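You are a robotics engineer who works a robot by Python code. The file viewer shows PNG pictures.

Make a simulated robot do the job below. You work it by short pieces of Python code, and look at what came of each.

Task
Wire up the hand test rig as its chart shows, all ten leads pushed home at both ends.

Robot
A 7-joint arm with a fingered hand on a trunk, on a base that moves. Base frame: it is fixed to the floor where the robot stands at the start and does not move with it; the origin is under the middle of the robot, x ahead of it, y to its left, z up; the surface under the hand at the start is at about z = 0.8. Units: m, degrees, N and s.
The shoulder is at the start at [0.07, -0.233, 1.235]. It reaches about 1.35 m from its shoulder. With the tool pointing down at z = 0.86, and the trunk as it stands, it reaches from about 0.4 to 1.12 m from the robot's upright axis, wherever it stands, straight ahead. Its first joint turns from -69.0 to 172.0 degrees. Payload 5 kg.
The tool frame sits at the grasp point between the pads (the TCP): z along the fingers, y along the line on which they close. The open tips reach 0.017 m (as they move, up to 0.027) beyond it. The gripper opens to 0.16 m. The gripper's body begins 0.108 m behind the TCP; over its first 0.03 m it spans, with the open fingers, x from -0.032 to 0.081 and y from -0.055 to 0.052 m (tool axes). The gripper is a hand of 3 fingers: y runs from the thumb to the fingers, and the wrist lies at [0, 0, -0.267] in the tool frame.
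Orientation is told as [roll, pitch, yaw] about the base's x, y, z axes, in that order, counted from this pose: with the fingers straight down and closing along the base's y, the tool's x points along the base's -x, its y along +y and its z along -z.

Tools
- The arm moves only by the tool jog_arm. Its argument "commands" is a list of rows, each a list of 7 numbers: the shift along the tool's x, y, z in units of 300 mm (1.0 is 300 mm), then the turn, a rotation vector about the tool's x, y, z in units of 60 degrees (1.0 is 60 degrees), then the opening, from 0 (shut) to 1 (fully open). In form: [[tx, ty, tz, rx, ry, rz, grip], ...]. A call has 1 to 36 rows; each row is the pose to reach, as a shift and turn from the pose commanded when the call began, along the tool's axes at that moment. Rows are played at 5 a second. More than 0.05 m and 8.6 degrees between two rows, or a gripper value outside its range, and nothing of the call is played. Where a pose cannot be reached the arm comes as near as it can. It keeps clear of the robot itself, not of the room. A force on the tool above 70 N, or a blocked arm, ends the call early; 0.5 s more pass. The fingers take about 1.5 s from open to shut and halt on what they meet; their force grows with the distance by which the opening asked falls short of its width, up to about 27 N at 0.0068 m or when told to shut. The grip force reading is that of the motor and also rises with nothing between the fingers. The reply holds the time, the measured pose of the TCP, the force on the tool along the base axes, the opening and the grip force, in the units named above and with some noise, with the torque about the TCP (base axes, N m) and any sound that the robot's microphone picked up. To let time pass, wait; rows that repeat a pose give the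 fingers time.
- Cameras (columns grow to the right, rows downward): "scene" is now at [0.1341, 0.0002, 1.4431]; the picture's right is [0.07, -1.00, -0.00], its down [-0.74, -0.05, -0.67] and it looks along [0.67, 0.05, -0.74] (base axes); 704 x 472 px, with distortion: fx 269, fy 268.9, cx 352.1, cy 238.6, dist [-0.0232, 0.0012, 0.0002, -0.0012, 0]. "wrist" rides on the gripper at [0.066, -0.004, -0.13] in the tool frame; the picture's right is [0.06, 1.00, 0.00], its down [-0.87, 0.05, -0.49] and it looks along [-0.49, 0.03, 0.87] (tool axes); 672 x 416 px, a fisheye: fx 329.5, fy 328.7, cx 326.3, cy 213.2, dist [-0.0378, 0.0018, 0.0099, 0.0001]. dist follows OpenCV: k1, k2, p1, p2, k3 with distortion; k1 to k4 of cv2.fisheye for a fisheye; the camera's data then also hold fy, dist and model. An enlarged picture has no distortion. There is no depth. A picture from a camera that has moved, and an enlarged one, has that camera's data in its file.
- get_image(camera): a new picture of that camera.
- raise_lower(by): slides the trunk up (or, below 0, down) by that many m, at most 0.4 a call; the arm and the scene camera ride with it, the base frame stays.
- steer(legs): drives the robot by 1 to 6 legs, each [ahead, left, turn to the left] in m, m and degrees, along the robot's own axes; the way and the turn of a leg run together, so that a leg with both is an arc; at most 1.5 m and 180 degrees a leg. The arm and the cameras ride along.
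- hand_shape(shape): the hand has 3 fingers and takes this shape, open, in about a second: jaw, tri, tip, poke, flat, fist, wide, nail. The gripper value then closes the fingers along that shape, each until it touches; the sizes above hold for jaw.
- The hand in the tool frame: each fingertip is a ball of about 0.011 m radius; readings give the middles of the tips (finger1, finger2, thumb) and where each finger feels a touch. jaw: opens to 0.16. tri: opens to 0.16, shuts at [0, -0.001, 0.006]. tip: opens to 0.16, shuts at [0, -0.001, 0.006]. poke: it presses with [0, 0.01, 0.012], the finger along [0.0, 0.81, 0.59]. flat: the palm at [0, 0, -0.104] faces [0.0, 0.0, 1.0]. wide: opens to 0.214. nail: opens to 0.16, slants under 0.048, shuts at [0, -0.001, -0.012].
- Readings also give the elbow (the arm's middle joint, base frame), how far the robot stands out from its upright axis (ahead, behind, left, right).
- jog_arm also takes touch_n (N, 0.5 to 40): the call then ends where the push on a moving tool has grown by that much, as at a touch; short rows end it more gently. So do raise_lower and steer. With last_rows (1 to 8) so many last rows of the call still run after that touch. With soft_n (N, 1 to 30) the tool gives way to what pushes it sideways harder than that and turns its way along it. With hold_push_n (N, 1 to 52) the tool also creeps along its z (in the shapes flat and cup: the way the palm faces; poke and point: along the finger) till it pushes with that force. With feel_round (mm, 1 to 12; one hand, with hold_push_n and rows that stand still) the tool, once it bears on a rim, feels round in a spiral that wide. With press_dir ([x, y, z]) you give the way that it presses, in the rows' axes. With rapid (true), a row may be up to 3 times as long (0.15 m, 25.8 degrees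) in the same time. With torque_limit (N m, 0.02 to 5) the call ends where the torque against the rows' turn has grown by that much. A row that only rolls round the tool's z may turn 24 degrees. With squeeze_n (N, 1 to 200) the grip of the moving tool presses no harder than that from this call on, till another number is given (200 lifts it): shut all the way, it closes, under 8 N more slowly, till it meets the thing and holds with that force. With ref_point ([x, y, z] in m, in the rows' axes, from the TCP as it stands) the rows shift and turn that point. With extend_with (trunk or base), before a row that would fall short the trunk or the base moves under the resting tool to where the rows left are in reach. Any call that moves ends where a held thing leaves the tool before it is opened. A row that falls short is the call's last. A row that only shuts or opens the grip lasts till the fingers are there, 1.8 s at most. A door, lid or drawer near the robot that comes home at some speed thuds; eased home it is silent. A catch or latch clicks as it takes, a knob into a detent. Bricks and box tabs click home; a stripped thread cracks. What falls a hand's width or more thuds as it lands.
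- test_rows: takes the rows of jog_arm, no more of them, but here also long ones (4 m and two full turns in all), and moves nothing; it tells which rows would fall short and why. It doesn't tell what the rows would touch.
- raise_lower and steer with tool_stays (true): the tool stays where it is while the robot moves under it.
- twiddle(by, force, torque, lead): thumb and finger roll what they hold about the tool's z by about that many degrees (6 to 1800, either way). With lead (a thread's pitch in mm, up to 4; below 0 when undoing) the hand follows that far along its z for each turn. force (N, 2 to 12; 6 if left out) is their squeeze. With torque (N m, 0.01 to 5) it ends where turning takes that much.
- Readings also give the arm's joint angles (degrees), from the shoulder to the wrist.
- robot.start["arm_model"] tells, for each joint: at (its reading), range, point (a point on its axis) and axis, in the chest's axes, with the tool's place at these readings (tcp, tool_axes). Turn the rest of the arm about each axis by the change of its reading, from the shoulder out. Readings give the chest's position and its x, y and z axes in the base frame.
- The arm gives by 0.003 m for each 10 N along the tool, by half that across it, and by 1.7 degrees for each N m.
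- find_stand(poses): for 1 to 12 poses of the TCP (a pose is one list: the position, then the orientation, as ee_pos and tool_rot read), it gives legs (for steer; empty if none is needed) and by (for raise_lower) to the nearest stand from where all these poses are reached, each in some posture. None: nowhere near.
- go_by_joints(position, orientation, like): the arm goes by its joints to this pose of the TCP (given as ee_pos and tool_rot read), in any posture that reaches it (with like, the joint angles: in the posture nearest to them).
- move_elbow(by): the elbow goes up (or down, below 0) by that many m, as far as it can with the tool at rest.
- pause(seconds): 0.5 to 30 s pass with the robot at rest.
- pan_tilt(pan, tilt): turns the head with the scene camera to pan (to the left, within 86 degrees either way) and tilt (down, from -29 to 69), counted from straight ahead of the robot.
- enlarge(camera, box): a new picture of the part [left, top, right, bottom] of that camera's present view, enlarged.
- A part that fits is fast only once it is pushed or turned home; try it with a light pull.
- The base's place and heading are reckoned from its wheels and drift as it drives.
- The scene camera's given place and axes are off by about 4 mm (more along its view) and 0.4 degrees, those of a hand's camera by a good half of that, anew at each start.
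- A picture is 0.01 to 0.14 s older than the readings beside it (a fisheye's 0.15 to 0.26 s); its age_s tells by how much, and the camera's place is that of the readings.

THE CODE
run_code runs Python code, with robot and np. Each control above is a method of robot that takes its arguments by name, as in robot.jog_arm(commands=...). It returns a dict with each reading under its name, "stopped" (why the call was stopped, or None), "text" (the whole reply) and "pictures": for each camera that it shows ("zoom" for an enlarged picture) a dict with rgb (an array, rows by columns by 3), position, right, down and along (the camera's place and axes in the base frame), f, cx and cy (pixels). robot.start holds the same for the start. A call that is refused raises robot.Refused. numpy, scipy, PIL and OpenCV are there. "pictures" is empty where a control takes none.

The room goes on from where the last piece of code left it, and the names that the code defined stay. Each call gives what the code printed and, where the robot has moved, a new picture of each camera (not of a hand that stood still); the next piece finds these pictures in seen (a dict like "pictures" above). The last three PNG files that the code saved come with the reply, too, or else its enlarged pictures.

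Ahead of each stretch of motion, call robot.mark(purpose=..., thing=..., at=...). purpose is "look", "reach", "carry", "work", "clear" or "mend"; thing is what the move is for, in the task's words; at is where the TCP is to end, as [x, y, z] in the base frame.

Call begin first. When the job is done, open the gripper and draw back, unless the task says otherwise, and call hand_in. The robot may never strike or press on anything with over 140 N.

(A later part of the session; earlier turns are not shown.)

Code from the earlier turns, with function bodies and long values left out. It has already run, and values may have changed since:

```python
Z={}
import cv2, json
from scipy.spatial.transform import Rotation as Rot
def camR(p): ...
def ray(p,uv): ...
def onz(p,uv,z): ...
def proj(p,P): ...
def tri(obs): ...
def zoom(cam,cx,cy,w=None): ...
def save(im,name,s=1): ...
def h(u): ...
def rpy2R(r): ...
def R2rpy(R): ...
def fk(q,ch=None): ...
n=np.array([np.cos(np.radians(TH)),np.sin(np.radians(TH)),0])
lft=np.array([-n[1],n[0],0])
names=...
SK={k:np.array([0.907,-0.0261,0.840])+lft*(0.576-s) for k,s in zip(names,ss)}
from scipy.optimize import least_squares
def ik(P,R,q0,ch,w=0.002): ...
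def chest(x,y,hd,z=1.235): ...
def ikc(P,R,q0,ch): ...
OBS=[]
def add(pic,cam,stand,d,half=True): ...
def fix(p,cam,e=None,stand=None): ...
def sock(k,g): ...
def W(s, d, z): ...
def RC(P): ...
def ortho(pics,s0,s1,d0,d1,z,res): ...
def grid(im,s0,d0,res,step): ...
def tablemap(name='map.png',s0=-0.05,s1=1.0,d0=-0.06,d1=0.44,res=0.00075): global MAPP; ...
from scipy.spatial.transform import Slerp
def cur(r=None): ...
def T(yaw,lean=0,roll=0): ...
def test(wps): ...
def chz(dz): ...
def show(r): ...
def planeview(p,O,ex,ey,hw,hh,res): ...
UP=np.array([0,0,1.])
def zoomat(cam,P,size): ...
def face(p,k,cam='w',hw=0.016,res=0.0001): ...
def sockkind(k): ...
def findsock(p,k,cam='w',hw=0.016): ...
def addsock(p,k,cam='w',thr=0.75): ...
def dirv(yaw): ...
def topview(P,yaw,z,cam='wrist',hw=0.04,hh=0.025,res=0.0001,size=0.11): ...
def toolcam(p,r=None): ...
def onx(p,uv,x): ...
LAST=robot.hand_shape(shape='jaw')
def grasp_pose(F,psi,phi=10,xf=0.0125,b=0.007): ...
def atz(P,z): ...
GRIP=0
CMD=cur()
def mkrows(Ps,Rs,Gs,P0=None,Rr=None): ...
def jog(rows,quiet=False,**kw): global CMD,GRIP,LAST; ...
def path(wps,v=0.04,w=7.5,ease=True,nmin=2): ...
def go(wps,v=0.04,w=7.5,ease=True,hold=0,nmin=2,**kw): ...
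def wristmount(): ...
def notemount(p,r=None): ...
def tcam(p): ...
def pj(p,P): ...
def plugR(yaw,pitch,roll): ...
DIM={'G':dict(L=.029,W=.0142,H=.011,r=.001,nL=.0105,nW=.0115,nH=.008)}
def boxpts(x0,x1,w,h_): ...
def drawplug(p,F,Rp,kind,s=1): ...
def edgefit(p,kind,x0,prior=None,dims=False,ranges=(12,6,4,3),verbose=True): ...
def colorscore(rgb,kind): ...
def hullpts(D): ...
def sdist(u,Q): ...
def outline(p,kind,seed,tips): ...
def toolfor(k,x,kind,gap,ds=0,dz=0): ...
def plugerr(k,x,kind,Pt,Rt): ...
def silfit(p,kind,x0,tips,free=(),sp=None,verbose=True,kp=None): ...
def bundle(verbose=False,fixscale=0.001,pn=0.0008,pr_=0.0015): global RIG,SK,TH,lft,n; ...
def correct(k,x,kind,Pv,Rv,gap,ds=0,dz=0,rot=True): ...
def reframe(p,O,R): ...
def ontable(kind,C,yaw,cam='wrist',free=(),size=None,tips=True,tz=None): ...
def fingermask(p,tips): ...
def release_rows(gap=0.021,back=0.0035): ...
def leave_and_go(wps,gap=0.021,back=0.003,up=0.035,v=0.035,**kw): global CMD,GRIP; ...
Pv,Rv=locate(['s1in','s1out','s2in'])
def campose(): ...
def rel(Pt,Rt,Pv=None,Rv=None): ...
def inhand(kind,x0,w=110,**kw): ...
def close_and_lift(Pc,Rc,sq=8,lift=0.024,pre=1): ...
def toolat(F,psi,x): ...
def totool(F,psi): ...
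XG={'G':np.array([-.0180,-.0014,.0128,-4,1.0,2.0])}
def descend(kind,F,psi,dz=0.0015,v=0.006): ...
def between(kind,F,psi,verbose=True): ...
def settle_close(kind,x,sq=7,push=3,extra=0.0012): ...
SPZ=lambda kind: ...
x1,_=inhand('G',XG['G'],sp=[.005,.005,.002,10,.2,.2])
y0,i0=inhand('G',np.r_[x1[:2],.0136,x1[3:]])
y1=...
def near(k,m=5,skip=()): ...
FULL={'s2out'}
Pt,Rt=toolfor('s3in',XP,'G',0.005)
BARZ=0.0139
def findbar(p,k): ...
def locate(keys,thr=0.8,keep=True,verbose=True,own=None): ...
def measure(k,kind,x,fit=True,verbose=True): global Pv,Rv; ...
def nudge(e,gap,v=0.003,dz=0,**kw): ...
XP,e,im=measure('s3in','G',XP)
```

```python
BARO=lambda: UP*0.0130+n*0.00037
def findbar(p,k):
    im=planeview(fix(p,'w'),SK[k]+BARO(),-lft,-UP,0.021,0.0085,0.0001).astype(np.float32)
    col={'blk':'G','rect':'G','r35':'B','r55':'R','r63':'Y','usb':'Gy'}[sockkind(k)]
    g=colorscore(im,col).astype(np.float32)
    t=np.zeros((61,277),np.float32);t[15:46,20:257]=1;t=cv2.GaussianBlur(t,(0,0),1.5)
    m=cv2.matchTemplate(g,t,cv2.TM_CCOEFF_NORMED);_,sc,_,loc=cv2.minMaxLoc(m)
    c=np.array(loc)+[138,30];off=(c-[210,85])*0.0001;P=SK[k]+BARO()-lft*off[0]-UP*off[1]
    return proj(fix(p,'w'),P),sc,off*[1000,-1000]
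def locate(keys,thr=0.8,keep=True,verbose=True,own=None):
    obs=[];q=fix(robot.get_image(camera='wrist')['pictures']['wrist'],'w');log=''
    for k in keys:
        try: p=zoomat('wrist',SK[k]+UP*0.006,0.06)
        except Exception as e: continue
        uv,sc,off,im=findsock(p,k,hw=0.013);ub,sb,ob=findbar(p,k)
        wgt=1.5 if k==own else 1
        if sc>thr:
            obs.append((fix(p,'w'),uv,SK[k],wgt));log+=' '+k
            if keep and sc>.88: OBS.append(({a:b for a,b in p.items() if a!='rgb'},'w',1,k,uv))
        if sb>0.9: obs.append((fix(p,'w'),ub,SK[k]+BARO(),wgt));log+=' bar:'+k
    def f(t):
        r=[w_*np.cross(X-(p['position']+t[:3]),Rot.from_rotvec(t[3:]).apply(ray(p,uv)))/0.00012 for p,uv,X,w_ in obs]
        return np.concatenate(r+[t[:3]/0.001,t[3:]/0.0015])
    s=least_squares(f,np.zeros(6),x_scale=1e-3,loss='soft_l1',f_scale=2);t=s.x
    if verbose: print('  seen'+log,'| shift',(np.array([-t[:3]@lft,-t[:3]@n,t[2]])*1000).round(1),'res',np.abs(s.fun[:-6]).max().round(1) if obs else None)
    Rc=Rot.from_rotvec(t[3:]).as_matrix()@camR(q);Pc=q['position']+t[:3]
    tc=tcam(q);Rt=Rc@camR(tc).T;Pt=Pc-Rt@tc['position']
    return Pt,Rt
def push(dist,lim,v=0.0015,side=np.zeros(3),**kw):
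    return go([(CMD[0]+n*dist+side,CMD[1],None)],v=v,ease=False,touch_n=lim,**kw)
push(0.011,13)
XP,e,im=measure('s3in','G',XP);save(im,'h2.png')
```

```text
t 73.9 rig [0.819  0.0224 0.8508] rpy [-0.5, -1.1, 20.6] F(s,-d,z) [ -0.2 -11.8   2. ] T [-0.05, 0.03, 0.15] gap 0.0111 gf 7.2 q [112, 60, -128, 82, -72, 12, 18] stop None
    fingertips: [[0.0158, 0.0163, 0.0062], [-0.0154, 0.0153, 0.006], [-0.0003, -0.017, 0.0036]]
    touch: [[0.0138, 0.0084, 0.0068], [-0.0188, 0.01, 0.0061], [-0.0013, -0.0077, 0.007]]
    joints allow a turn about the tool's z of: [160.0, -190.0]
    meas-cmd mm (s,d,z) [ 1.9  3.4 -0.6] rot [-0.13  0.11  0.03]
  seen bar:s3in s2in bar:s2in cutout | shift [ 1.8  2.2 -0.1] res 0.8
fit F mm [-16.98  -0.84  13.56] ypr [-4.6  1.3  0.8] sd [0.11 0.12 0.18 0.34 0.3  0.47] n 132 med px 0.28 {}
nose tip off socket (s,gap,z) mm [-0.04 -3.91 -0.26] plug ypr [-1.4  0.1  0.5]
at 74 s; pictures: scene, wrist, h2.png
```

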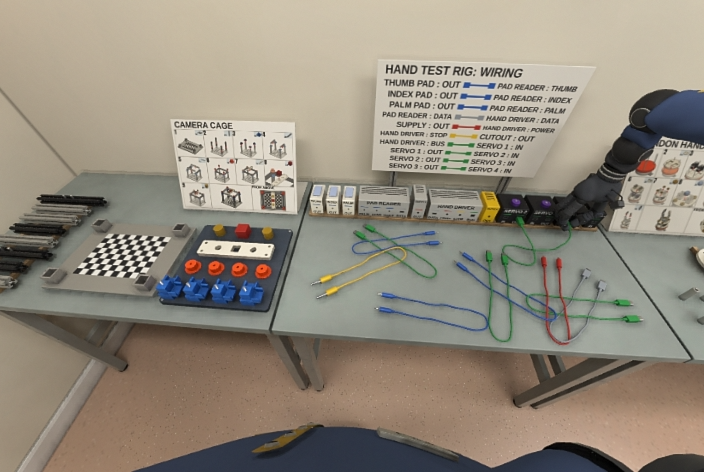

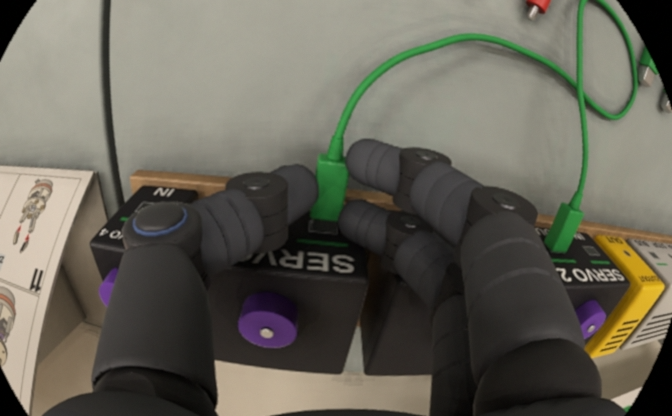

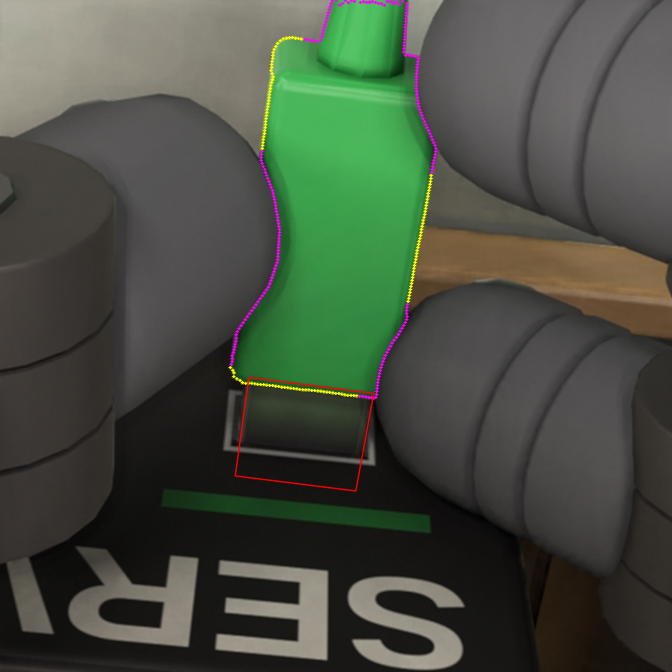

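```python
X2={'G':np.array([-.0215,-.0028,.0110,-11,0,0])}
def fn_(r=None): return -float(np.dot((r or LAST)['ft_force'],n))
def regrip(k,kind,x,sq=12,gap=None):
    gap=gap or DIM[kind]['W']+0.0065
    base=CMD[0]-n*max(0,fn_())*0.00022
    Fw=Pv+Rv@x[:3];depth=(Fw-SK[k])@n;Fw=SK[k]+n*depth
    Rt=np.array([n,lft,UP]).T@plugR(*X2[kind][3:6]).T;Pt=Fw-Rt@X2[kind][:3]
    Pc=base+(Pt-Pv);Rc=(Rt@Rv.T)@CMD[1];Rh=Slerp([0,1],Rot.from_matrix([CMD[1],Rc]))(0.5).as_matrix()
    g=gap/.16
    jog(mkrows([base,base,(base+Pc)/2,Pc,Pc],[CMD[1],CMD[1],Rh,Rc,Rc],[g]*5),quiet=True)
    y,i1=inhand(kind,X2[kind],sp=[.005,.005,.001,5,.5,1 if not DIM[kind].get('round') else .01])
    jog(mkrows([Pc],[Rc],[0]),squeeze_n=sq)
    y,i2=inhand(kind,y,sp=[.005,.005,.0005,5,.5,1 if not DIM[kind].get('round') else .01])
    return y,i1,i2
XP,i1,i2=regrip('s3in','G',XP);save(np.hstack([i1,i2]),'h2.png')
```

```text
fit F mm [-19.7   -2.93  10.31] ypr [-15.4  -0.   -1.4] sd [0.15 0.04 0.24 0.13 0.44 0.33] n 315 med px 0.33 {}
t 76.9 rig [0.8194 0.0272 0.8481] rpy [0.1, -0.3, 28.6] F(s,-d,z) [ 1.2 -0.6  0.5] T [-0.02, 0.04, -0.03] gap 0.0078 gf 11.8 q [113, 60, -130, 82, -71, 14, 10] stop None
    mean force: [-0.38, -0.1, 0.27]
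    fingertips: [[0.0147, 0.0159, 0.0066], [-0.0153, 0.0137, 0.0061], [-0.0002, -0.0167, 0.0053]]
    touch: [[0.0139, 0.0087, 0.0091], [-0.0132, 0.0063, 0.0049], [-0.0012, -0.0069, 0.0047]]
    joints allow a turn about the tool's z of: [160.0, -180.0]
    meas-cmd mm (s,d,z) [ 0.6  1.2 -1.3] rot [ 0.19 -0.17  0.22]
fit F mm [-20.06  -2.97  10.6 ] ypr [-13.6  -0.1  -1.4] sd [0.15 0.07 0.25 0.2  0.48 0.46] n 133 med px 0.24 {}
at 77 s; pictures: scene, wrist, h2.png
```

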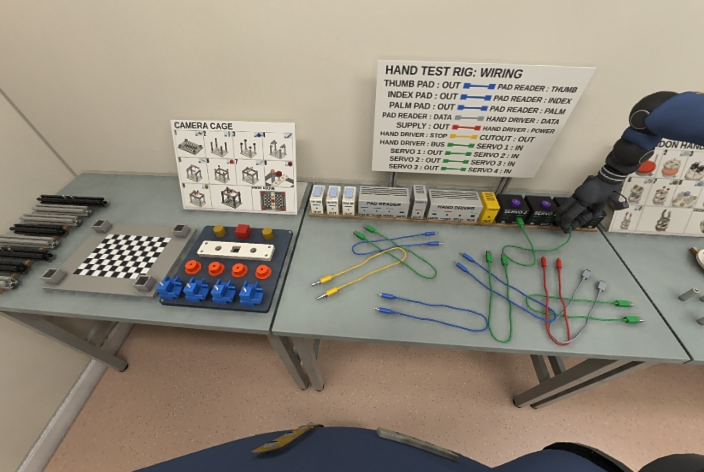

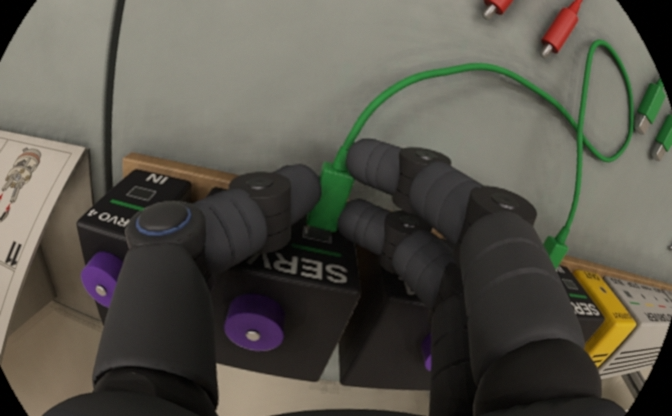

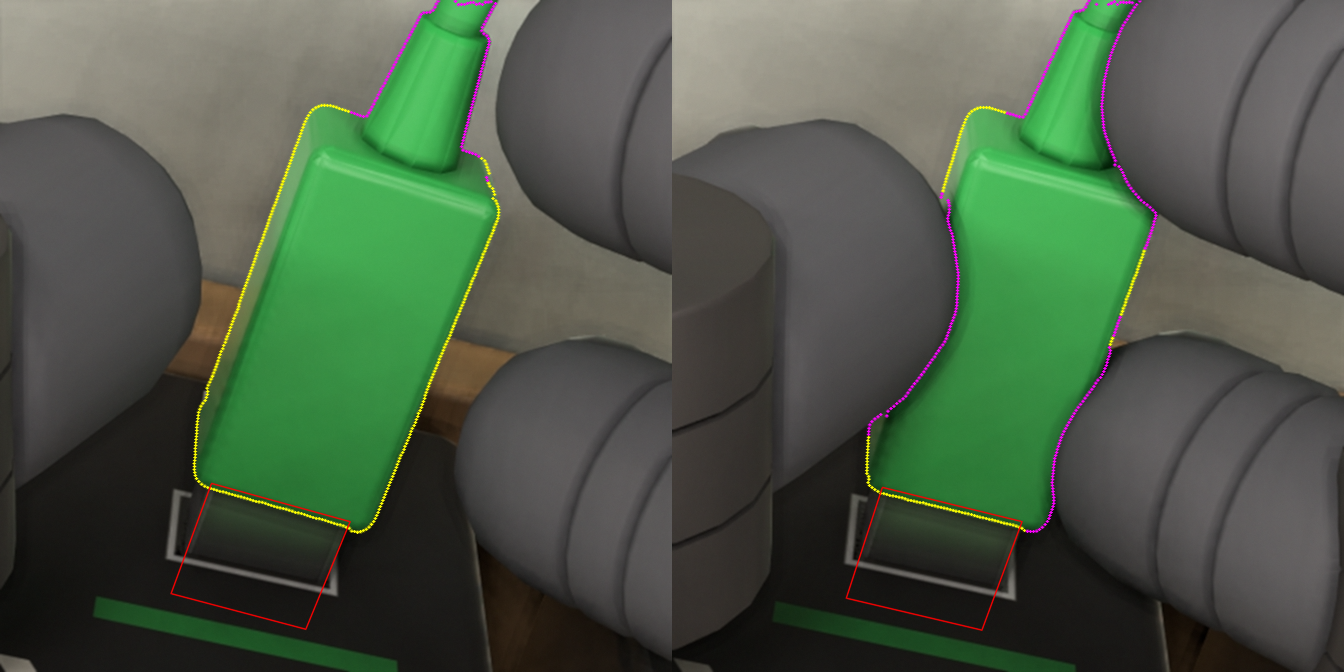

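```python
push(0.011,20,v=0.002)
XP,e,im=measure('s3in','G',XP);save(im,'h2.png')
```

```text
t 78.4 rig [0.8209 0.0201 0.8492] rpy [0.2, 0.1, 28.7] F(s,-d,z) [  0.1 -14.5   1.1] T [0.01, 0.09, 0.1] gap 0.0085 gf 11.8 q [112, 58, -130, 80, -72, 14, 9] stop None
    fingertips: [[0.0152, 0.0165, 0.0056], [-0.0155, 0.0147, 0.0064], [-0.0001, -0.0159, 0.0056]]
    touch: [[0.0113, 0.01, 0.0077], [-0.0174, 0.0092, 0.0059], [-0.0013, -0.0061, 0.0055]]
    joints allow a turn about the tool's z of: [160.0, -180.0]
    heard: snap
    meas-cmd mm (s,d,z) [ 2.1  5.2 -0.2] rot [0.09 0.23 0.32]
  seen bar:s3in s4in bar:s4in s2in bar:s2in cutout bus | shift [ 2.8  1.2 -0.3] res 0.7
fit F mm [-19.71  -1.97  10.53] ypr [-12.   -0.1  -1.9] sd [0.12 0.08 0.18 0.22 0.3  0.49] n 123 med px 0.31 {}
nose tip off socket (s,gap,z) mm [ 0.12 -9.79 -0.1 ] plug ypr [-0.6  0.1 -1.7]
at 78 s; pictures: scene, wrist, h2.png
```

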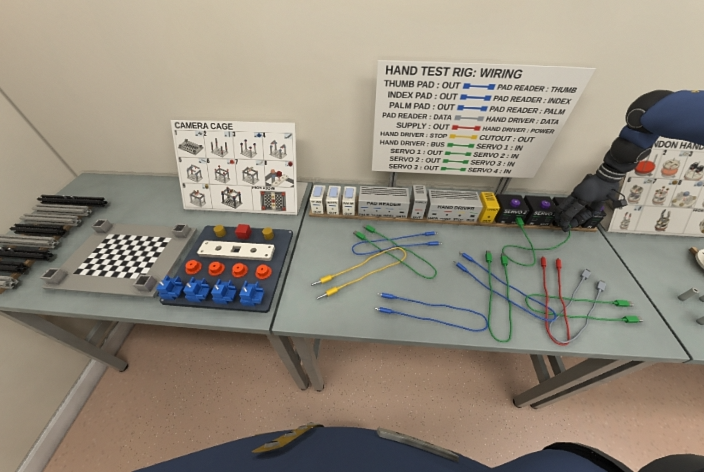

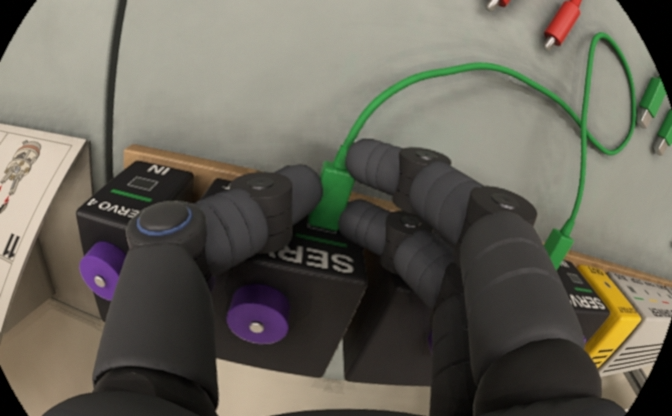

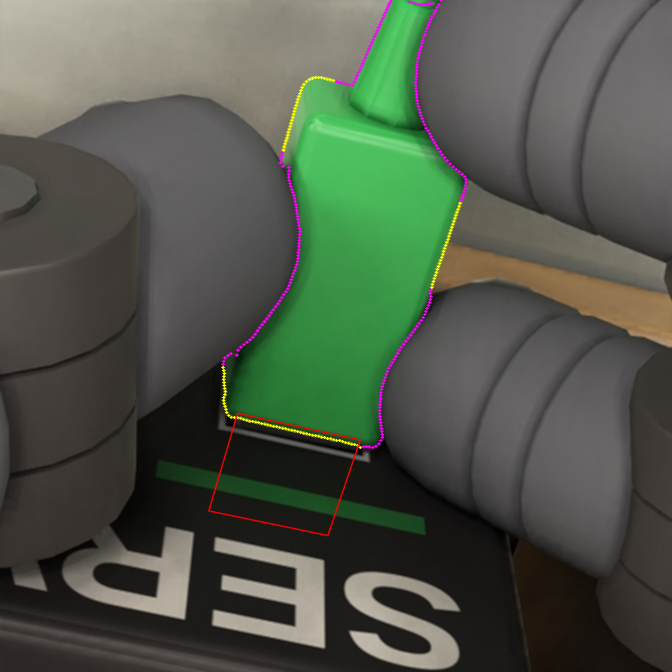

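```python
FULL.add('s3in');tablemap();
```

```text
at 78 s; pictures: map.png
```

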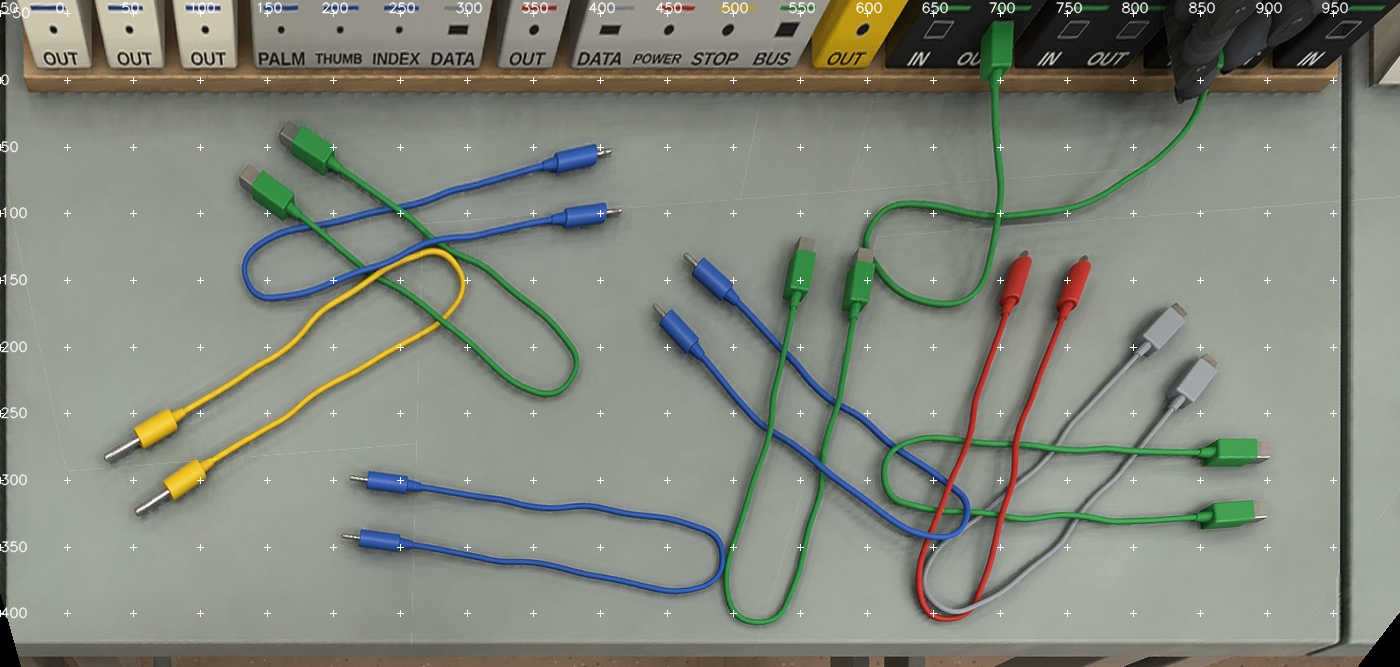

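```python
def release_rows(gap=0.021,back=0.0):
    P,R=CMD;P1=P-n*(max(0,fn_())*0.00022+0.001+back)
    return [(P1,R,gap),(P1-n*0.0005,R,gap)]
def next_plug(kind,F,psi,via=(),h_=0.022,gap=None,ogap=0.021,name='',lat=0,**kw):
    gap=gap or DIM[kind]['W']+0.008
    G,RG=toolat(F,psi,XG[kind]);G=G+np.cross(UP,dirv(psi))*lat
    robot.mark(purpose='reach',thing=name,at=list(G))
    wps=list(via)+[(atz(G,0.875),RG,gap),(G+UP*h_,RG,gap,0.018)]
    leave_and_go(wps,gap=ogap,back=0,**kw)
    return ontable(kind,F-dirv(psi)*.0148,psi)
XG['G']=np.array([-.0175,-.0012,.0133,-4,1.0,2.0])
F,psi,ia=ontable('G',W(.550,.142,.8),6,'scene')
F,psi,ib=next_plug('G',F,psi,via=[(W(.70,.09,.895),T(20),0.022)],name='second green lead, first plug')
save(np.hstack([cv2.resize(ia,(672,672)),ib]),'h2.png')
```

```text
G scene F rig [0.5508 0.1337 0.8066] yaw 6.6 []
t 82.1 rig [0.5475 0.1537 0.8388] rpy [-2.1, -1.0, 11.0] F(s,-d,z) [ 0.1 -0.7 -0.4] T [0.03, 0.01, -0.04] gap 0.021 gf 0.0 q [111, 55, -123, 117, -73, 1, 66] stop None
    fingertips: [[0.0147, 0.0206, 0.0057], [-0.0152, 0.0219, 0.0071], [-0.0007, -0.0234, 0.0058]]
    joints allow a turn about the tool's z of: [100.0, -240.0]
    meas-cmd mm (s,d,z) [ 0.4  2.6 -2.7] rot [-0.01 -0.15  0.36]
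G wrist F rig [0.5507 0.1325 0.8065] yaw 6.7 []
at 82 s; pictures: scene, wrist, h2.png
```

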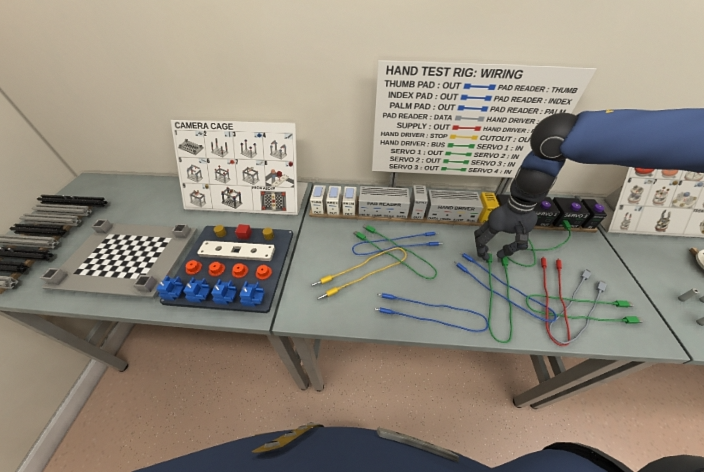

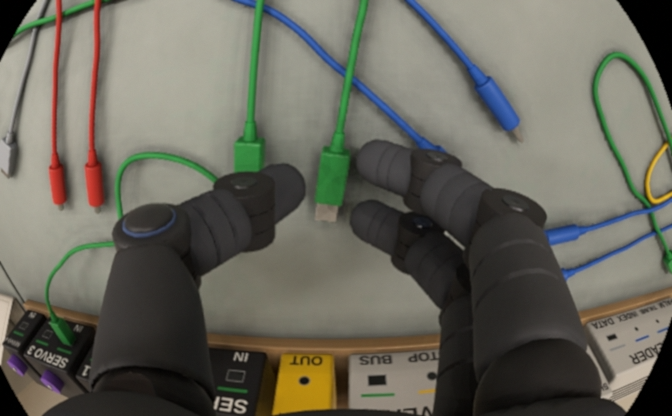

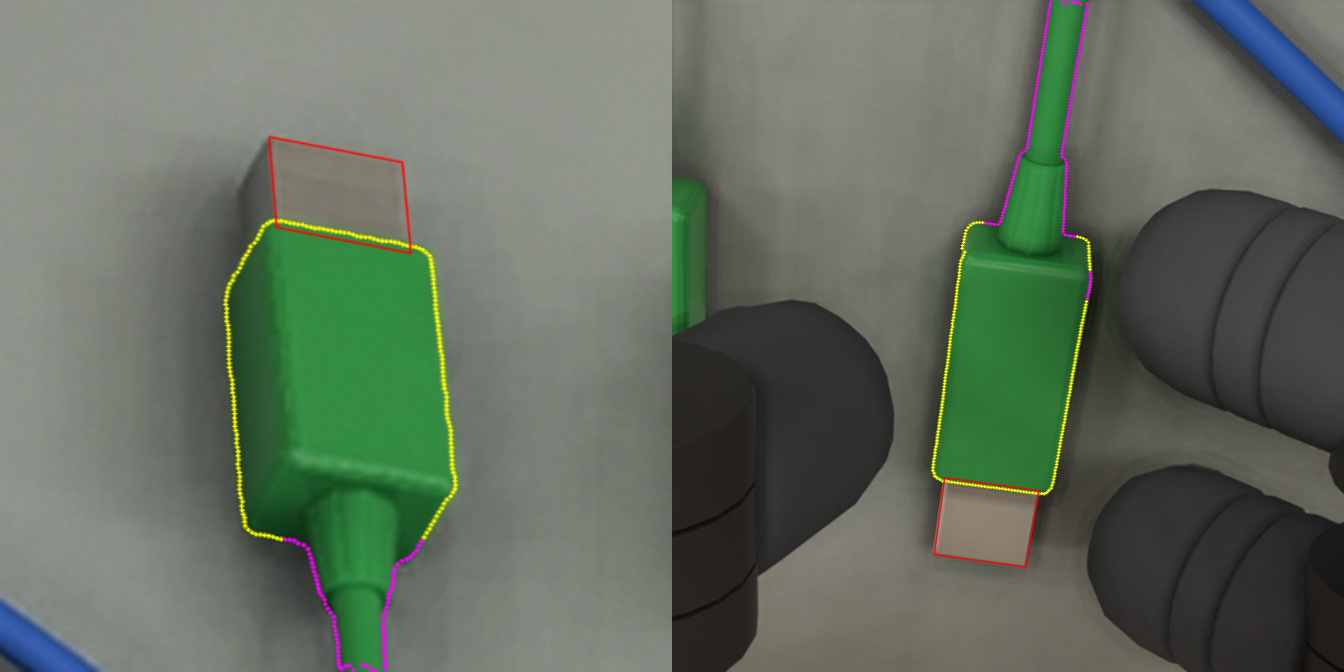

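```python
def down(kind,F,psi,lat=0,dz=0.0002):
    G,RG=toolat(F,psi,XG[kind]);G=G+np.cross(UP,dirv(psi))*lat;Pc,Rc=rel(G+UP*dz,RG)
    go([(Pc+UP*0.009,Rc,None),(Pc,Rc,None)],v=0.007,hold=1)
    return look_between(kind,F,psi)
def look_between(kind,F,psi):
    x=totool(F,psi)
    if DIM[kind].get('round'): x[5]=0
    z=XG[kind][2] if LAST['ft_force'][2]>1.5 else x[2]
    x[2]=z;y,im=inhand(kind,x,sp=[.005,.005,.0004,10,.2,.2 if not DIM[kind].get('round') else .01]);print('kinematic z %.1f'%(totool(F,psi)[2]*1000))
    return y,im
def fixx(kind,y,tol=0.0011):
    """x of the plug's front once the hand is down on the table; one small shift if it is off"""
    ex=y[0]-XG[kind][0];ez=y[2]-XG[kind][2]
    if abs(ex)>tol or ez>0.0015:
        Pc=CMD[0]+CMD[1]@np.array([ex if abs(ex)>0.0006 else 0,0,max(ez,0)])
        jog(mkrows([Pc]*2,[CMD[1]]*2,[GRIP]*2),quiet=True)
        y=y.copy();y[0]-=ex;y[2]=min(y[2],XG[kind][2])
        y,im=inhand(kind,y,sp=[.005,.005,.0004,10,.2,.2 if not DIM[kind].get('round') else .01])
    return y
def grab(kind,y,name='',to=None,sq=7,lift=0.028,side=np.zeros(3),lim=-0.0203):
    jog(mkrows([CMD[0]]*2,[CMD[1]]*2,[0,0]),squeeze_n=sq,hold_push_n=3)
    y0,i0=inhand(kind,np.r_[y[0],XG[kind][1],XG[kind][2],y[3:]])
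    if y0[0]<lim: print('too far back, not lifted');return y0,i0
    robot.mark(purpose='carry',thing=name,at=list(SK[to]-n*0.025+UP*0.013))
    go([(CMD[0]+UP*lift+side,CMD[1],None)],v=0.008)
    if LAST['stopped']: return None,i0
    y1,i1=inhand(kind,np.r_[y0[:2],XG[kind][2]+.0002,y0[3],XG[kind][4],0])
    return y1,np.hstack([i0,i1])
y,im=down('G',F,psi);y=fixx('G',y);save(im,'h2.png')
```

```text
t 83.1 rig [0.5479 0.1505 0.8199] rpy [-2.1, -0.8, 10.5] F(s,-d,z) [-0.1 -0.5  0.3] T [-0.01, 0.01, 0.0] gap 0.021 gf 0.1 q [110, 55, -124, 116, -71, 0, 66] stop None
    fingertips: [[0.0147, 0.0206, 0.0057], [-0.0152, 0.0219, 0.0071], [-0.0007, -0.0234, 0.0058]]
    joints allow a turn about the tool's z of: [110.0, -240.0]
    meas-cmd mm (s,d,z) [ 1.8  1.5 -1.5] rot [-0.14  0.04  0.12]
fit F mm [-15.73  -0.49  15.04] ypr [-3.9  0.7  2. ] sd [0.14 0.04 0.24 0.12 0.2  0.19] n 295 med px 0.80 {}
kinematic z 13.3
fit F mm [-17.29  -0.7   12.96] ypr [-3.9  0.8  2. ] sd [0.14 0.04 0.23 0.11 0.2  0.19] n 310 med px 0.53 {}
at 84 s; pictures: scene, wrist, h2.png
```

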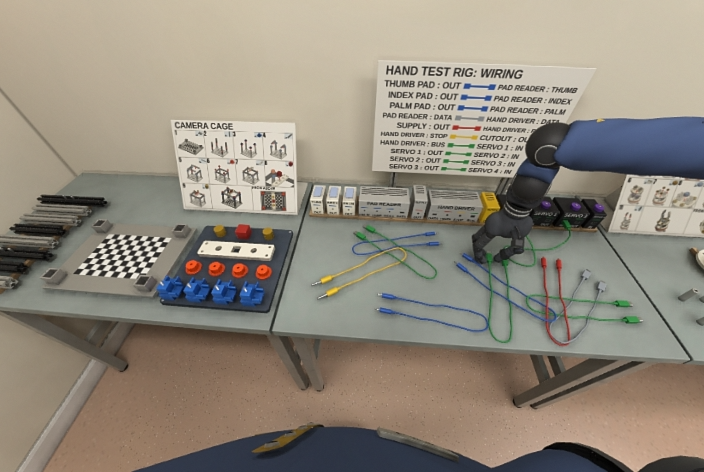

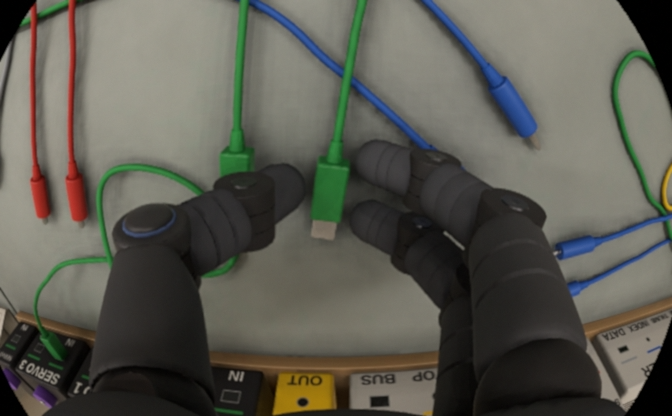

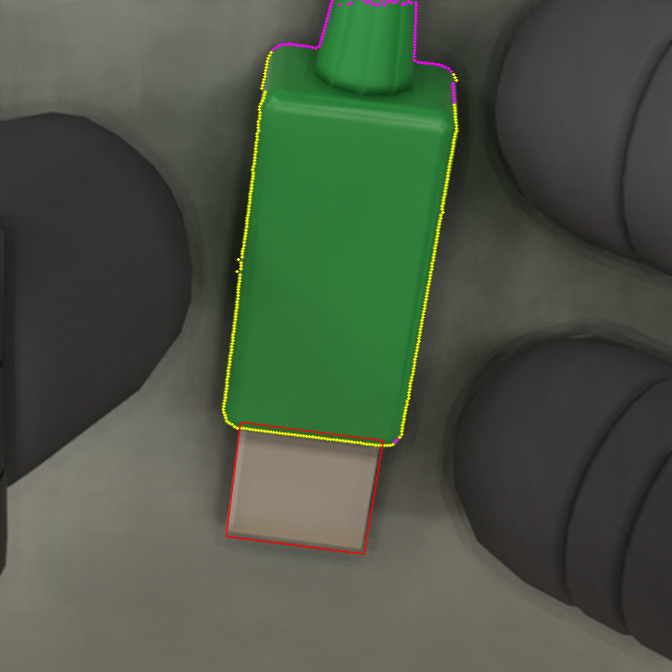

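```python
def carry(k,kind,x,via=(),gap=0.0055,v=0.025):
    Pt,Rt=toolfor(k,x,kind,gap);Pt,Rt=rel(Pt,Rt)
    go(list(via)+[(Pt-n*0.018+UP*0.002,Rt,None),(Pt,Rt,None,0.008)],v=v,hold=1)
    if LAST['stopped']: return x,None,None
    return measure(k,kind,x)
y1,im0=grab('G',y,'green lead plug to HAND DRIVER BUS','bus');save(im0,'h1.png')
if y1 is not None and y1[0]>-0.0203:
    XP=y1.copy();XP[2]=(XP[2]+.0136)/2
    XP,e,im=carry('bus','G',XP);save(im,'h2.png')
```

```text
t 85.7 rig [0.5477 0.1519 0.8181] rpy [-2.0, -0.8, 10.5] F(s,-d,z) [-0.3  0.6  1.8] T [0.01, 0.05, 0.01] gap 0.0123 gf 6.8 q [109, 55, -124, 116, -71, 0, 66] stop None
    mean force: [0.46, 0.43, 2.59]
    fingertips: [[0.0151, 0.0167, 0.0066], [-0.0148, 0.0154, 0.0058], [-0.0001, -0.0166, 0.0059]]
    touch: [[0.0147, 0.0109, 0.0115], [-0.0147, 0.0071, 0.0079], [-0.0006, -0.0071, 0.0069]]
    joints allow a turn about the tool's z of: [110.0, -240.0]
    meas-cmd mm (s,d,z) [0. 0. 0.] rot [0. 0. 0.]
fit F mm [-18.4   -0.61  13.52] ypr [-5.3  1.   0.3] sd [0.2  0.07 0.31 0.23 0.97 0.55] n 139 med px 0.38 {}
t 87.2 rig [0.5485 0.1519 0.8462] rpy [-2.0, -0.8, 10.5] F(s,-d,z) [ 0.   0.4 -0.3] T [0.01, -0.03, -0.03] gap 0.0122 gf 7.1 q [111, 55, -123, 117, -73, 2, 66] stop None
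    fingertips: [[0.0151, 0.0167, 0.0066], [-0.0149, 0.0166, 0.0058], [-0.0001, -0.0166, 0.0059]]
    touch: [[0.0111, 0.0093, 0.0058], [-0.0141, 0.0075, 0.0057], [-0.0014, -0.0071, 0.0074]]
    joints allow a turn about the tool's z of: [100.0, -240.0]
    meas-cmd mm (s,d,z) [0.7 0.  0.1] rot [ 0. -0. -0.]
fit F mm [-18.57  -0.6   13.74] ypr [-5.6  1.2  0.9] sd [0.19 0.06 0.28 0.2  0.95 0.46] n 160 med px 0.14 {}
t 89.1 rig [0.5203 0.0354 0.8509] rpy [-1.2, -1.2, 23.1] F(s,-d,z) [ 0.3 -0.4 -0.6] T [0.02, 0.01, 0.03] gap 0.0122 gf 7.1 q [110, 46, -122, 102, -70, 8, 48] stop None
    fingertips: [[0.0151, 0.0167, 0.0066], [-0.015, 0.0146, 0.0057], [-0.0001, -0.0166, 0.0059]]
    touch: [[0.0109, 0.0094, 0.0068], [-0.0141, 0.0066, 0.006], [-0.0012, -0.0067, 0.0067]]
    joints allow a turn about the tool's z of: [120.0, -220.0]
    meas-cmd mm (s,d,z) [-1.4 -0.4 -0.8] rot [-0.14 -0.11  0.11]
  seen bus supply bar:supply s1in bar:s1in rdata bar:rdata | shift [ 2.5  0.9 -0.1] res 1.0
fit F mm [-18.55  -0.63  13.69] ypr [-5.7  1.2  0.9] sd [0.11 0.07 0.18 0.21 0.3  0.43] n 118 med px 0.14 {}
nose tip off socket (s,gap,z) mm [ 0.66  5.53 -0.8 ] plug ypr [ 0.2 -0.1 -0.1]
at 89 s; pictures: scene, wrist, h1.png, h2.png
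```

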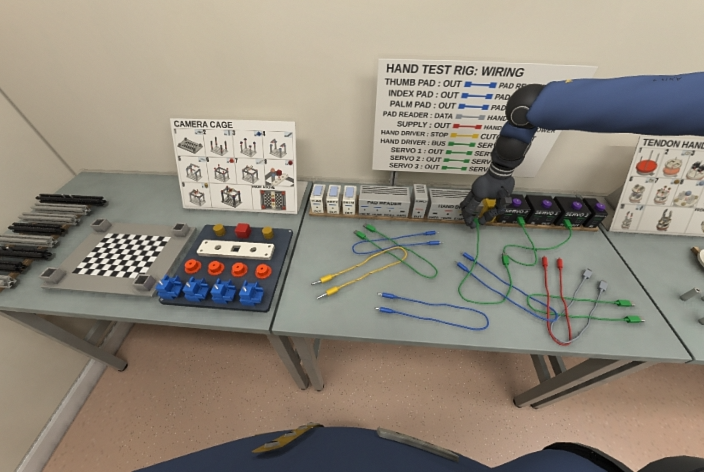

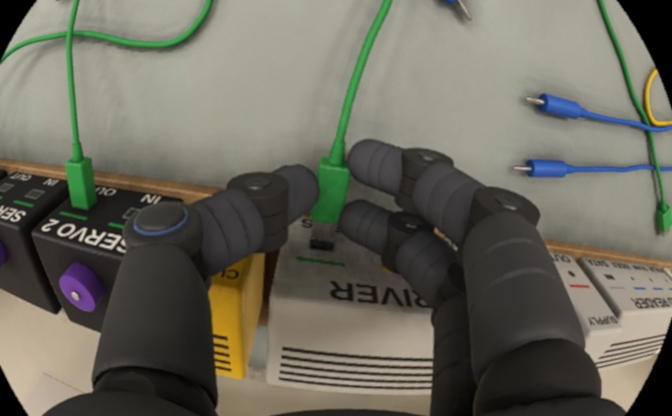

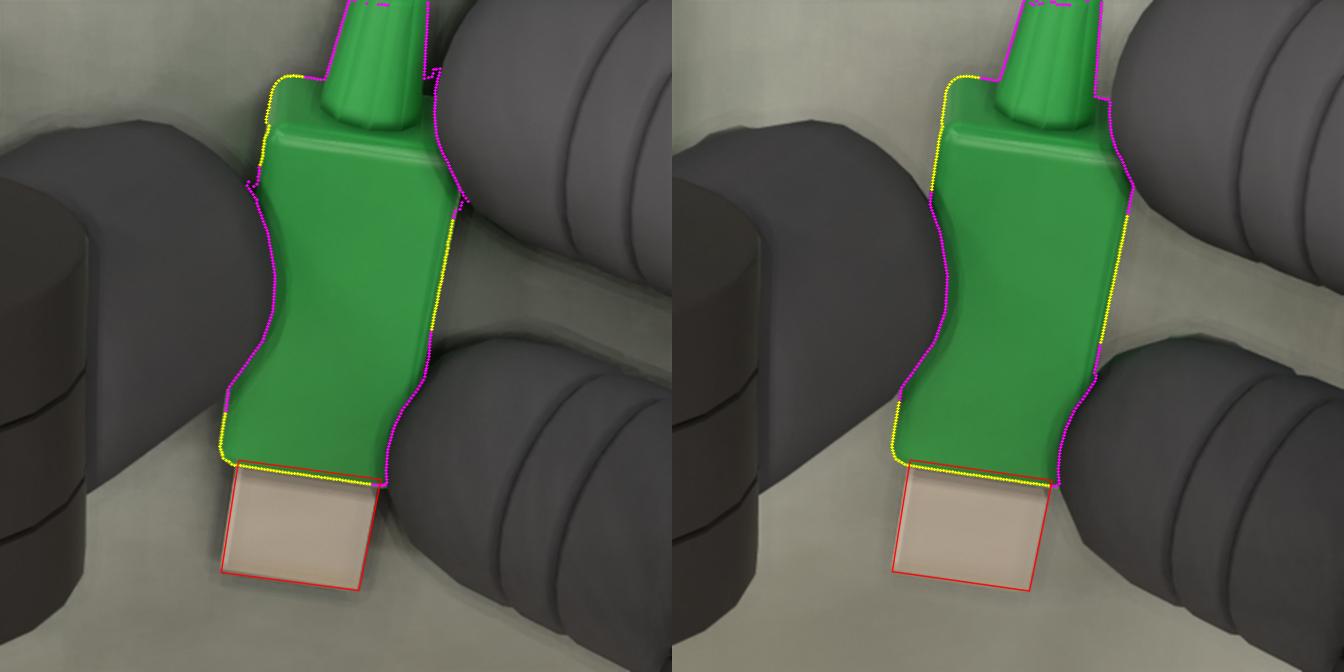

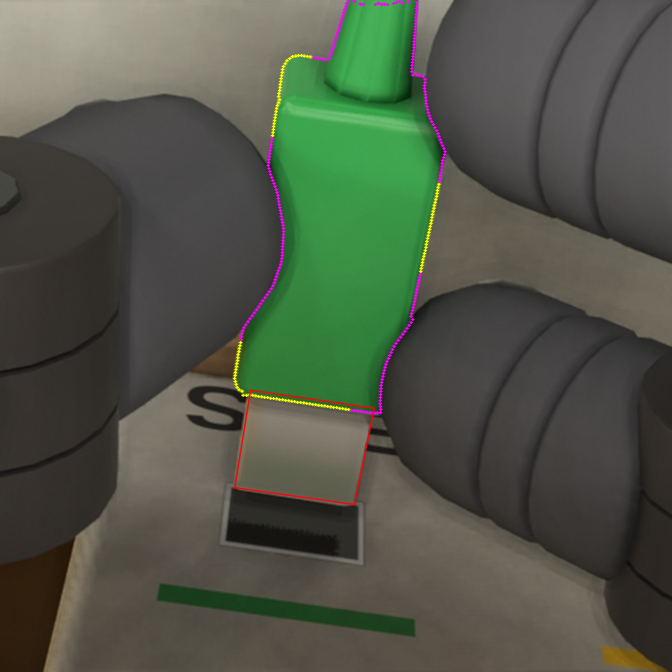

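```python
def f2room(x,kind):
    """how deep the nose gets before the front finger meets the box"""
    a=plugR(*x[3:6])[:,0];f2=np.array(LAST['fingertips'][1]);f2=np.array([-.015,f2[1],.006])
    return DIM[kind]['nL']-(0.0102-((x[:3]-f2)@a))
def enter(k,kind,x,e,lim=13,extra=0.003):
    global XP
    robot.mark(purpose='work',thing='plug into socket '+k,at=list(CMD[0]+n*0.016))
    if np.hypot(e[0],e[2])>0.0014:
        nudge(e,0.0025);x,e,im=measure(k,kind,x)
        if np.hypot(e[0],e[2])>0.0014:
            nudge(e,0.0020);x,e,im=measure(k,kind,x)
    dep=min(f2room(x,kind),DIM[kind]['nL']-0.0013);print('room %.1f'%(dep*1000))
    P1=CMD[0]+lft*e[0]-UP*e[2]+n*max(e[1]-0.0015,0);P2=CMD[0]+lft*e[0]-UP*e[2]+n*(e[1]+dep+extra)
    go([(P1,CMD[1],None,0.002),(P2,CMD[1],None,0.0018)],ease=False,touch_n=lim)
    return measure(k,kind,x)
def home(k,kind,x,e,lim=20,sq=12):
    x,i1,i2=regrip(k,kind,x,sq=sq)
    rest=DIM[kind]['nL']-0.0013+e[1]
    push(rest+0.0045,lim,v=0.002)
    x,e,im=measure(k,kind,x)
    return x,e,np.hstack([i1,im])
XP,e,im=enter('bus','G',XP,e);save(im,'h1.png')
X2['G']=np.array([-.0235,-.0028,.0110,-10,0,0])
if -0.0085<e[1]<-0.003:
    XP,e,im=home('bus','G',XP,e);save(im,'h2.png')
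```

```text
room 6.1
t 91.2 rig [0.5207 0.0241 0.8509] rpy [-1.2, -1.1, 23.1] F(s,-d,z) [-0.6 -8.3 -0.2] T [-0.07, 0.11, 0.03] gap 0.0119 gf 6.7 q [109, 45, -122, 100, -70, 8, 47] stop None
    fingertips: [[0.0151, 0.0167, 0.0066], [-0.0142, 0.0157, 0.0066], [-0.0001, -0.0166, 0.0059]]
    touch: [[0.011, 0.0089, 0.0053], [-0.0179, 0.0101, 0.0062], [-0.0011, -0.0075, 0.0052]]
    joints allow a turn about the tool's z of: [130.0, -220.0]
    meas-cmd mm (s,d,z) [-0.3  2.9 -1.6] rot [-0.18 -0.02  0.11]
  seen s2in bar:s2in supply bar:supply s1in bar:s1in rdata bar:rdata | shift [2.2 0.6 0.7] res 1.6
fit F mm [-17.99  -0.19  13.66] ypr [-5.2  1.2  0.5] sd [0.11 0.08 0.18 0.23 0.3  0.45] n 130 med px 0.16 {}
nose tip off socket (s,gap,z) mm [-0.24 -6.05  0.04] plug ypr [ 0.6 -0.  -0.5]
fit F mm [-23.21  -2.44  11.96] ypr [-9.4  0.1  1.9] sd [0.2  0.04 0.32 0.14 0.48 0.35] n 293 med px 0.83 {}
t 94.0 rig [0.5208 0.029  0.8498] rpy [0.3, -0.1, 27.3] F(s,-d,z) [ 0.7 -0.1  0. ] T [0.02, -0.01, -0.03] gap 0.0082 gf 12.3 q [109, 46, -122, 100, -69, 10, 43] stop None
    mean force: [0.13, -0.15, 0.06]
    fingertips: [[0.0141, 0.0163, 0.006], [-0.0151, 0.0163, 0.0061], [0.0006, -0.0153, 0.0053]]
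    touch: [[0.0164, 0.0076, 0.0102], [-0.0143, 0.0069, 0.0058], [-0.0015, -0.0057, 0.0048]]
    joints allow a turn about the tool's z of: [130.0, -220.0]
    meas-cmd mm (s,d,z) [-0.4  0.6 -0.3] rot [ 0.2  -0.01  0.13]
fit F mm [-22.98  -2.02  11.59] ypr [-10.1   0.2   0.9] sd [0.17 0.08 0.26 0.21 0.49 0.52] n 133 med px 0.49 {}
t 95.4 rig [0.5209 0.0236 0.8504] rpy [0.2, 0.3, 27.0] F(s,-d,z) [  1.9 -10.7   1.2] T [-0.05, 0.12, 0.0] gap 0.0078 gf 11.9 q [109, 45, -122, 98, -70, 10, 42] stop None
    fingertips: [[0.0153, 0.0151, 0.006], [-0.0146, 0.0155, 0.007], [0.0, -0.0138, 0.0053]]
    touch: [[0.014, 0.0077, 0.009], [-0.0152, 0.0087, 0.0054], [-0.0013, -0.005, 0.0046]]
    joints allow a turn about the tool's z of: [130.0, -220.0]
    heard: snap
    meas-cmd mm (s,d,z) [-0.3  3.5  0.3] rot [-0.07  0.3  -0.17]
  seen bar:bus s2in bar:s2in supply bar:supply rdata bar:rdata rindex | shift [ 2.6  0.2 -0.1] res 1.1
fit F mm [-21.62  -0.4   11.49] ypr [-8.4  0.2 -1. ] sd [0.11 0.1  0.18 0.27 0.3  0.67] n 105 med px 0.56 {}
nose tip off socket (s,gap,z) mm [-0.61 -9.37  0.03] plug ypr [ 1.5  0.5 -0.6]
at 95 s; pictures: scene, wrist, h1.png, h2.png
```

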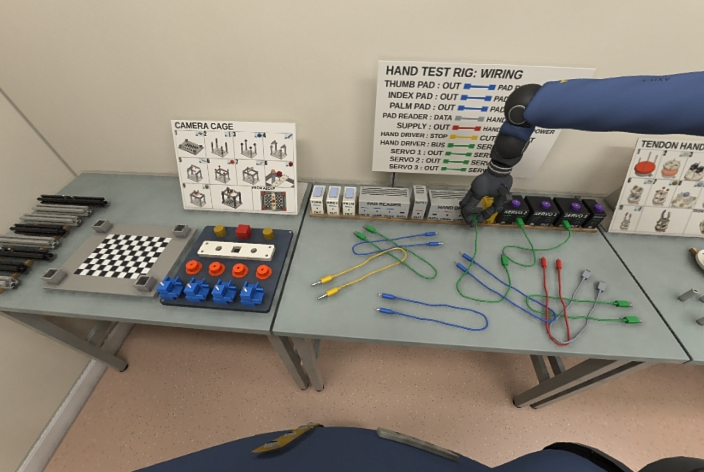

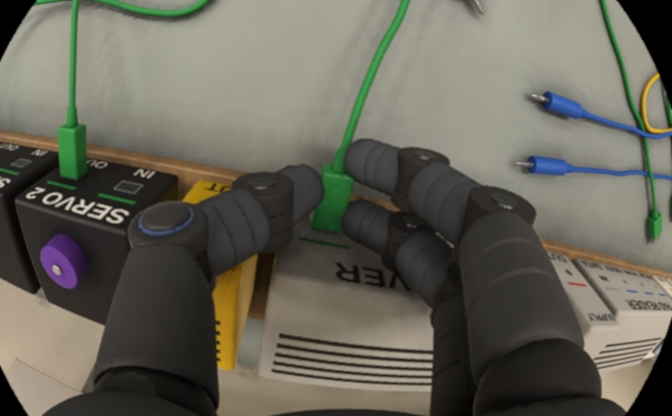

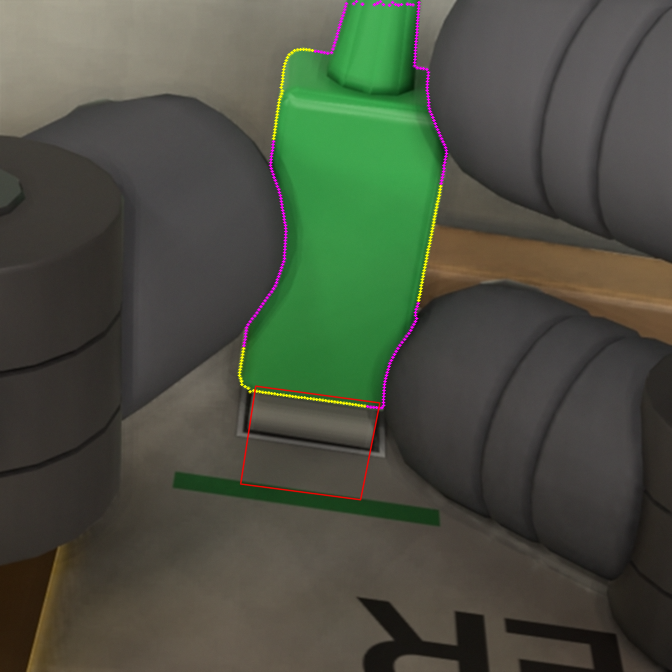

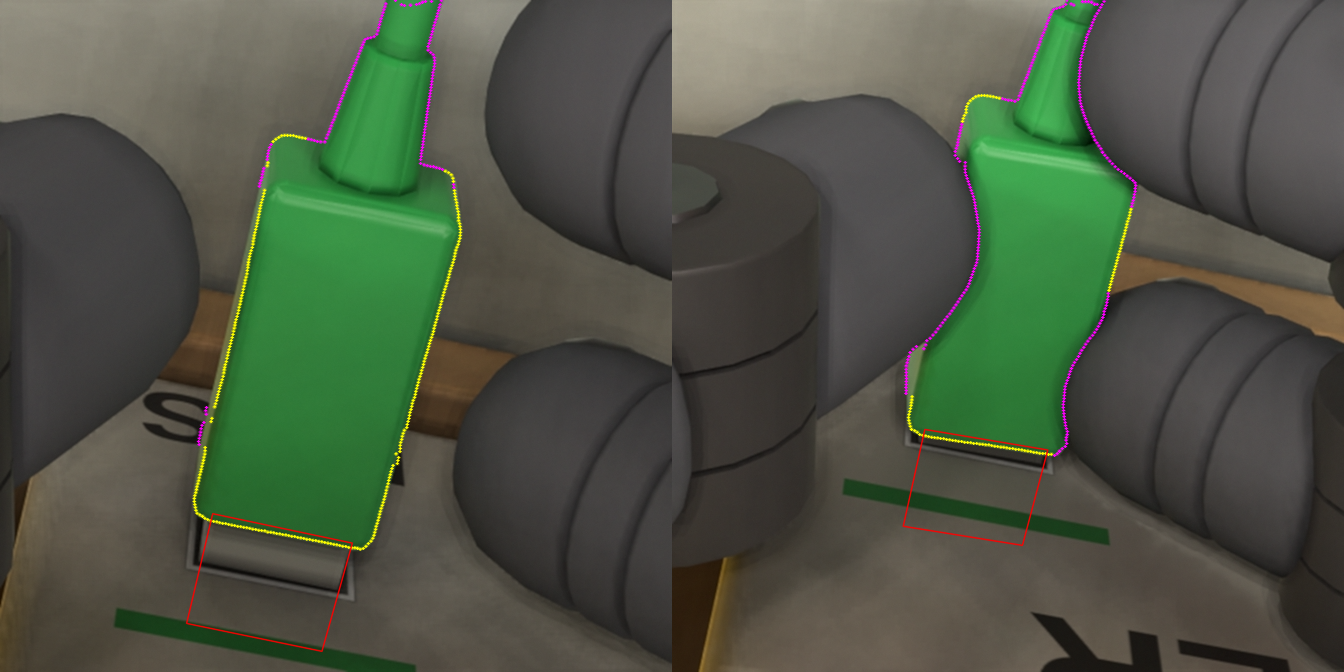

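```python
pa=Z['ih']
push(0.003,12,v=0.0015,hold=1)
XP,e,im=measure('bus','G',XP)
save(np.hstack([pa['rgb'][370:530,200:440],Z['ih']['rgb'][370:530,200:440]]),'h2.png',2.8)
```

```text
t 96.3 rig [0.5203 0.0227 0.8501] rpy [0.4, 0.3, 27.2] F(s,-d,z) [ -0.6 -16.5   3.8] T [0.01, 0.16, 0.06] gap 0.0079 gf 11.8 q [109, 45, -122, 98, -70, 10, 42] stop None
    fingertips: [[0.0147, 0.0158, 0.0071], [-0.0146, 0.0155, 0.007], [0.0, -0.0138, 0.0053]]
    touch: [[0.0143, 0.0089, 0.0088], [-0.0171, 0.0102, 0.0056], [-0.0013, -0.0051, 0.0056]]
    joints allow a turn about the tool's z of: [130.0, -220.0]
    meas-cmd mm (s,d,z) [-0.8  5.6 -0. ] rot [0.11 0.39 0.03]
  seen bar:bus s2in bar:s2in supply bar:supply rdata bar:rdata rindex | shift [ 1.9 -0.5  0.5] res 1.3
fit F mm [-21.43  -0.39  11.38] ypr [-8.8  0.3 -2.7] sd [0.12 0.11 0.18 0.28 0.3  0.64] n 112 med px 0.49 {}
nose tip off socket (s,gap,z) mm [ -0.37 -11.05  -0.27] plug ypr [ 1.2  0.6 -2.4]
at 96 s; pictures: scene, wrist, h2.png
```

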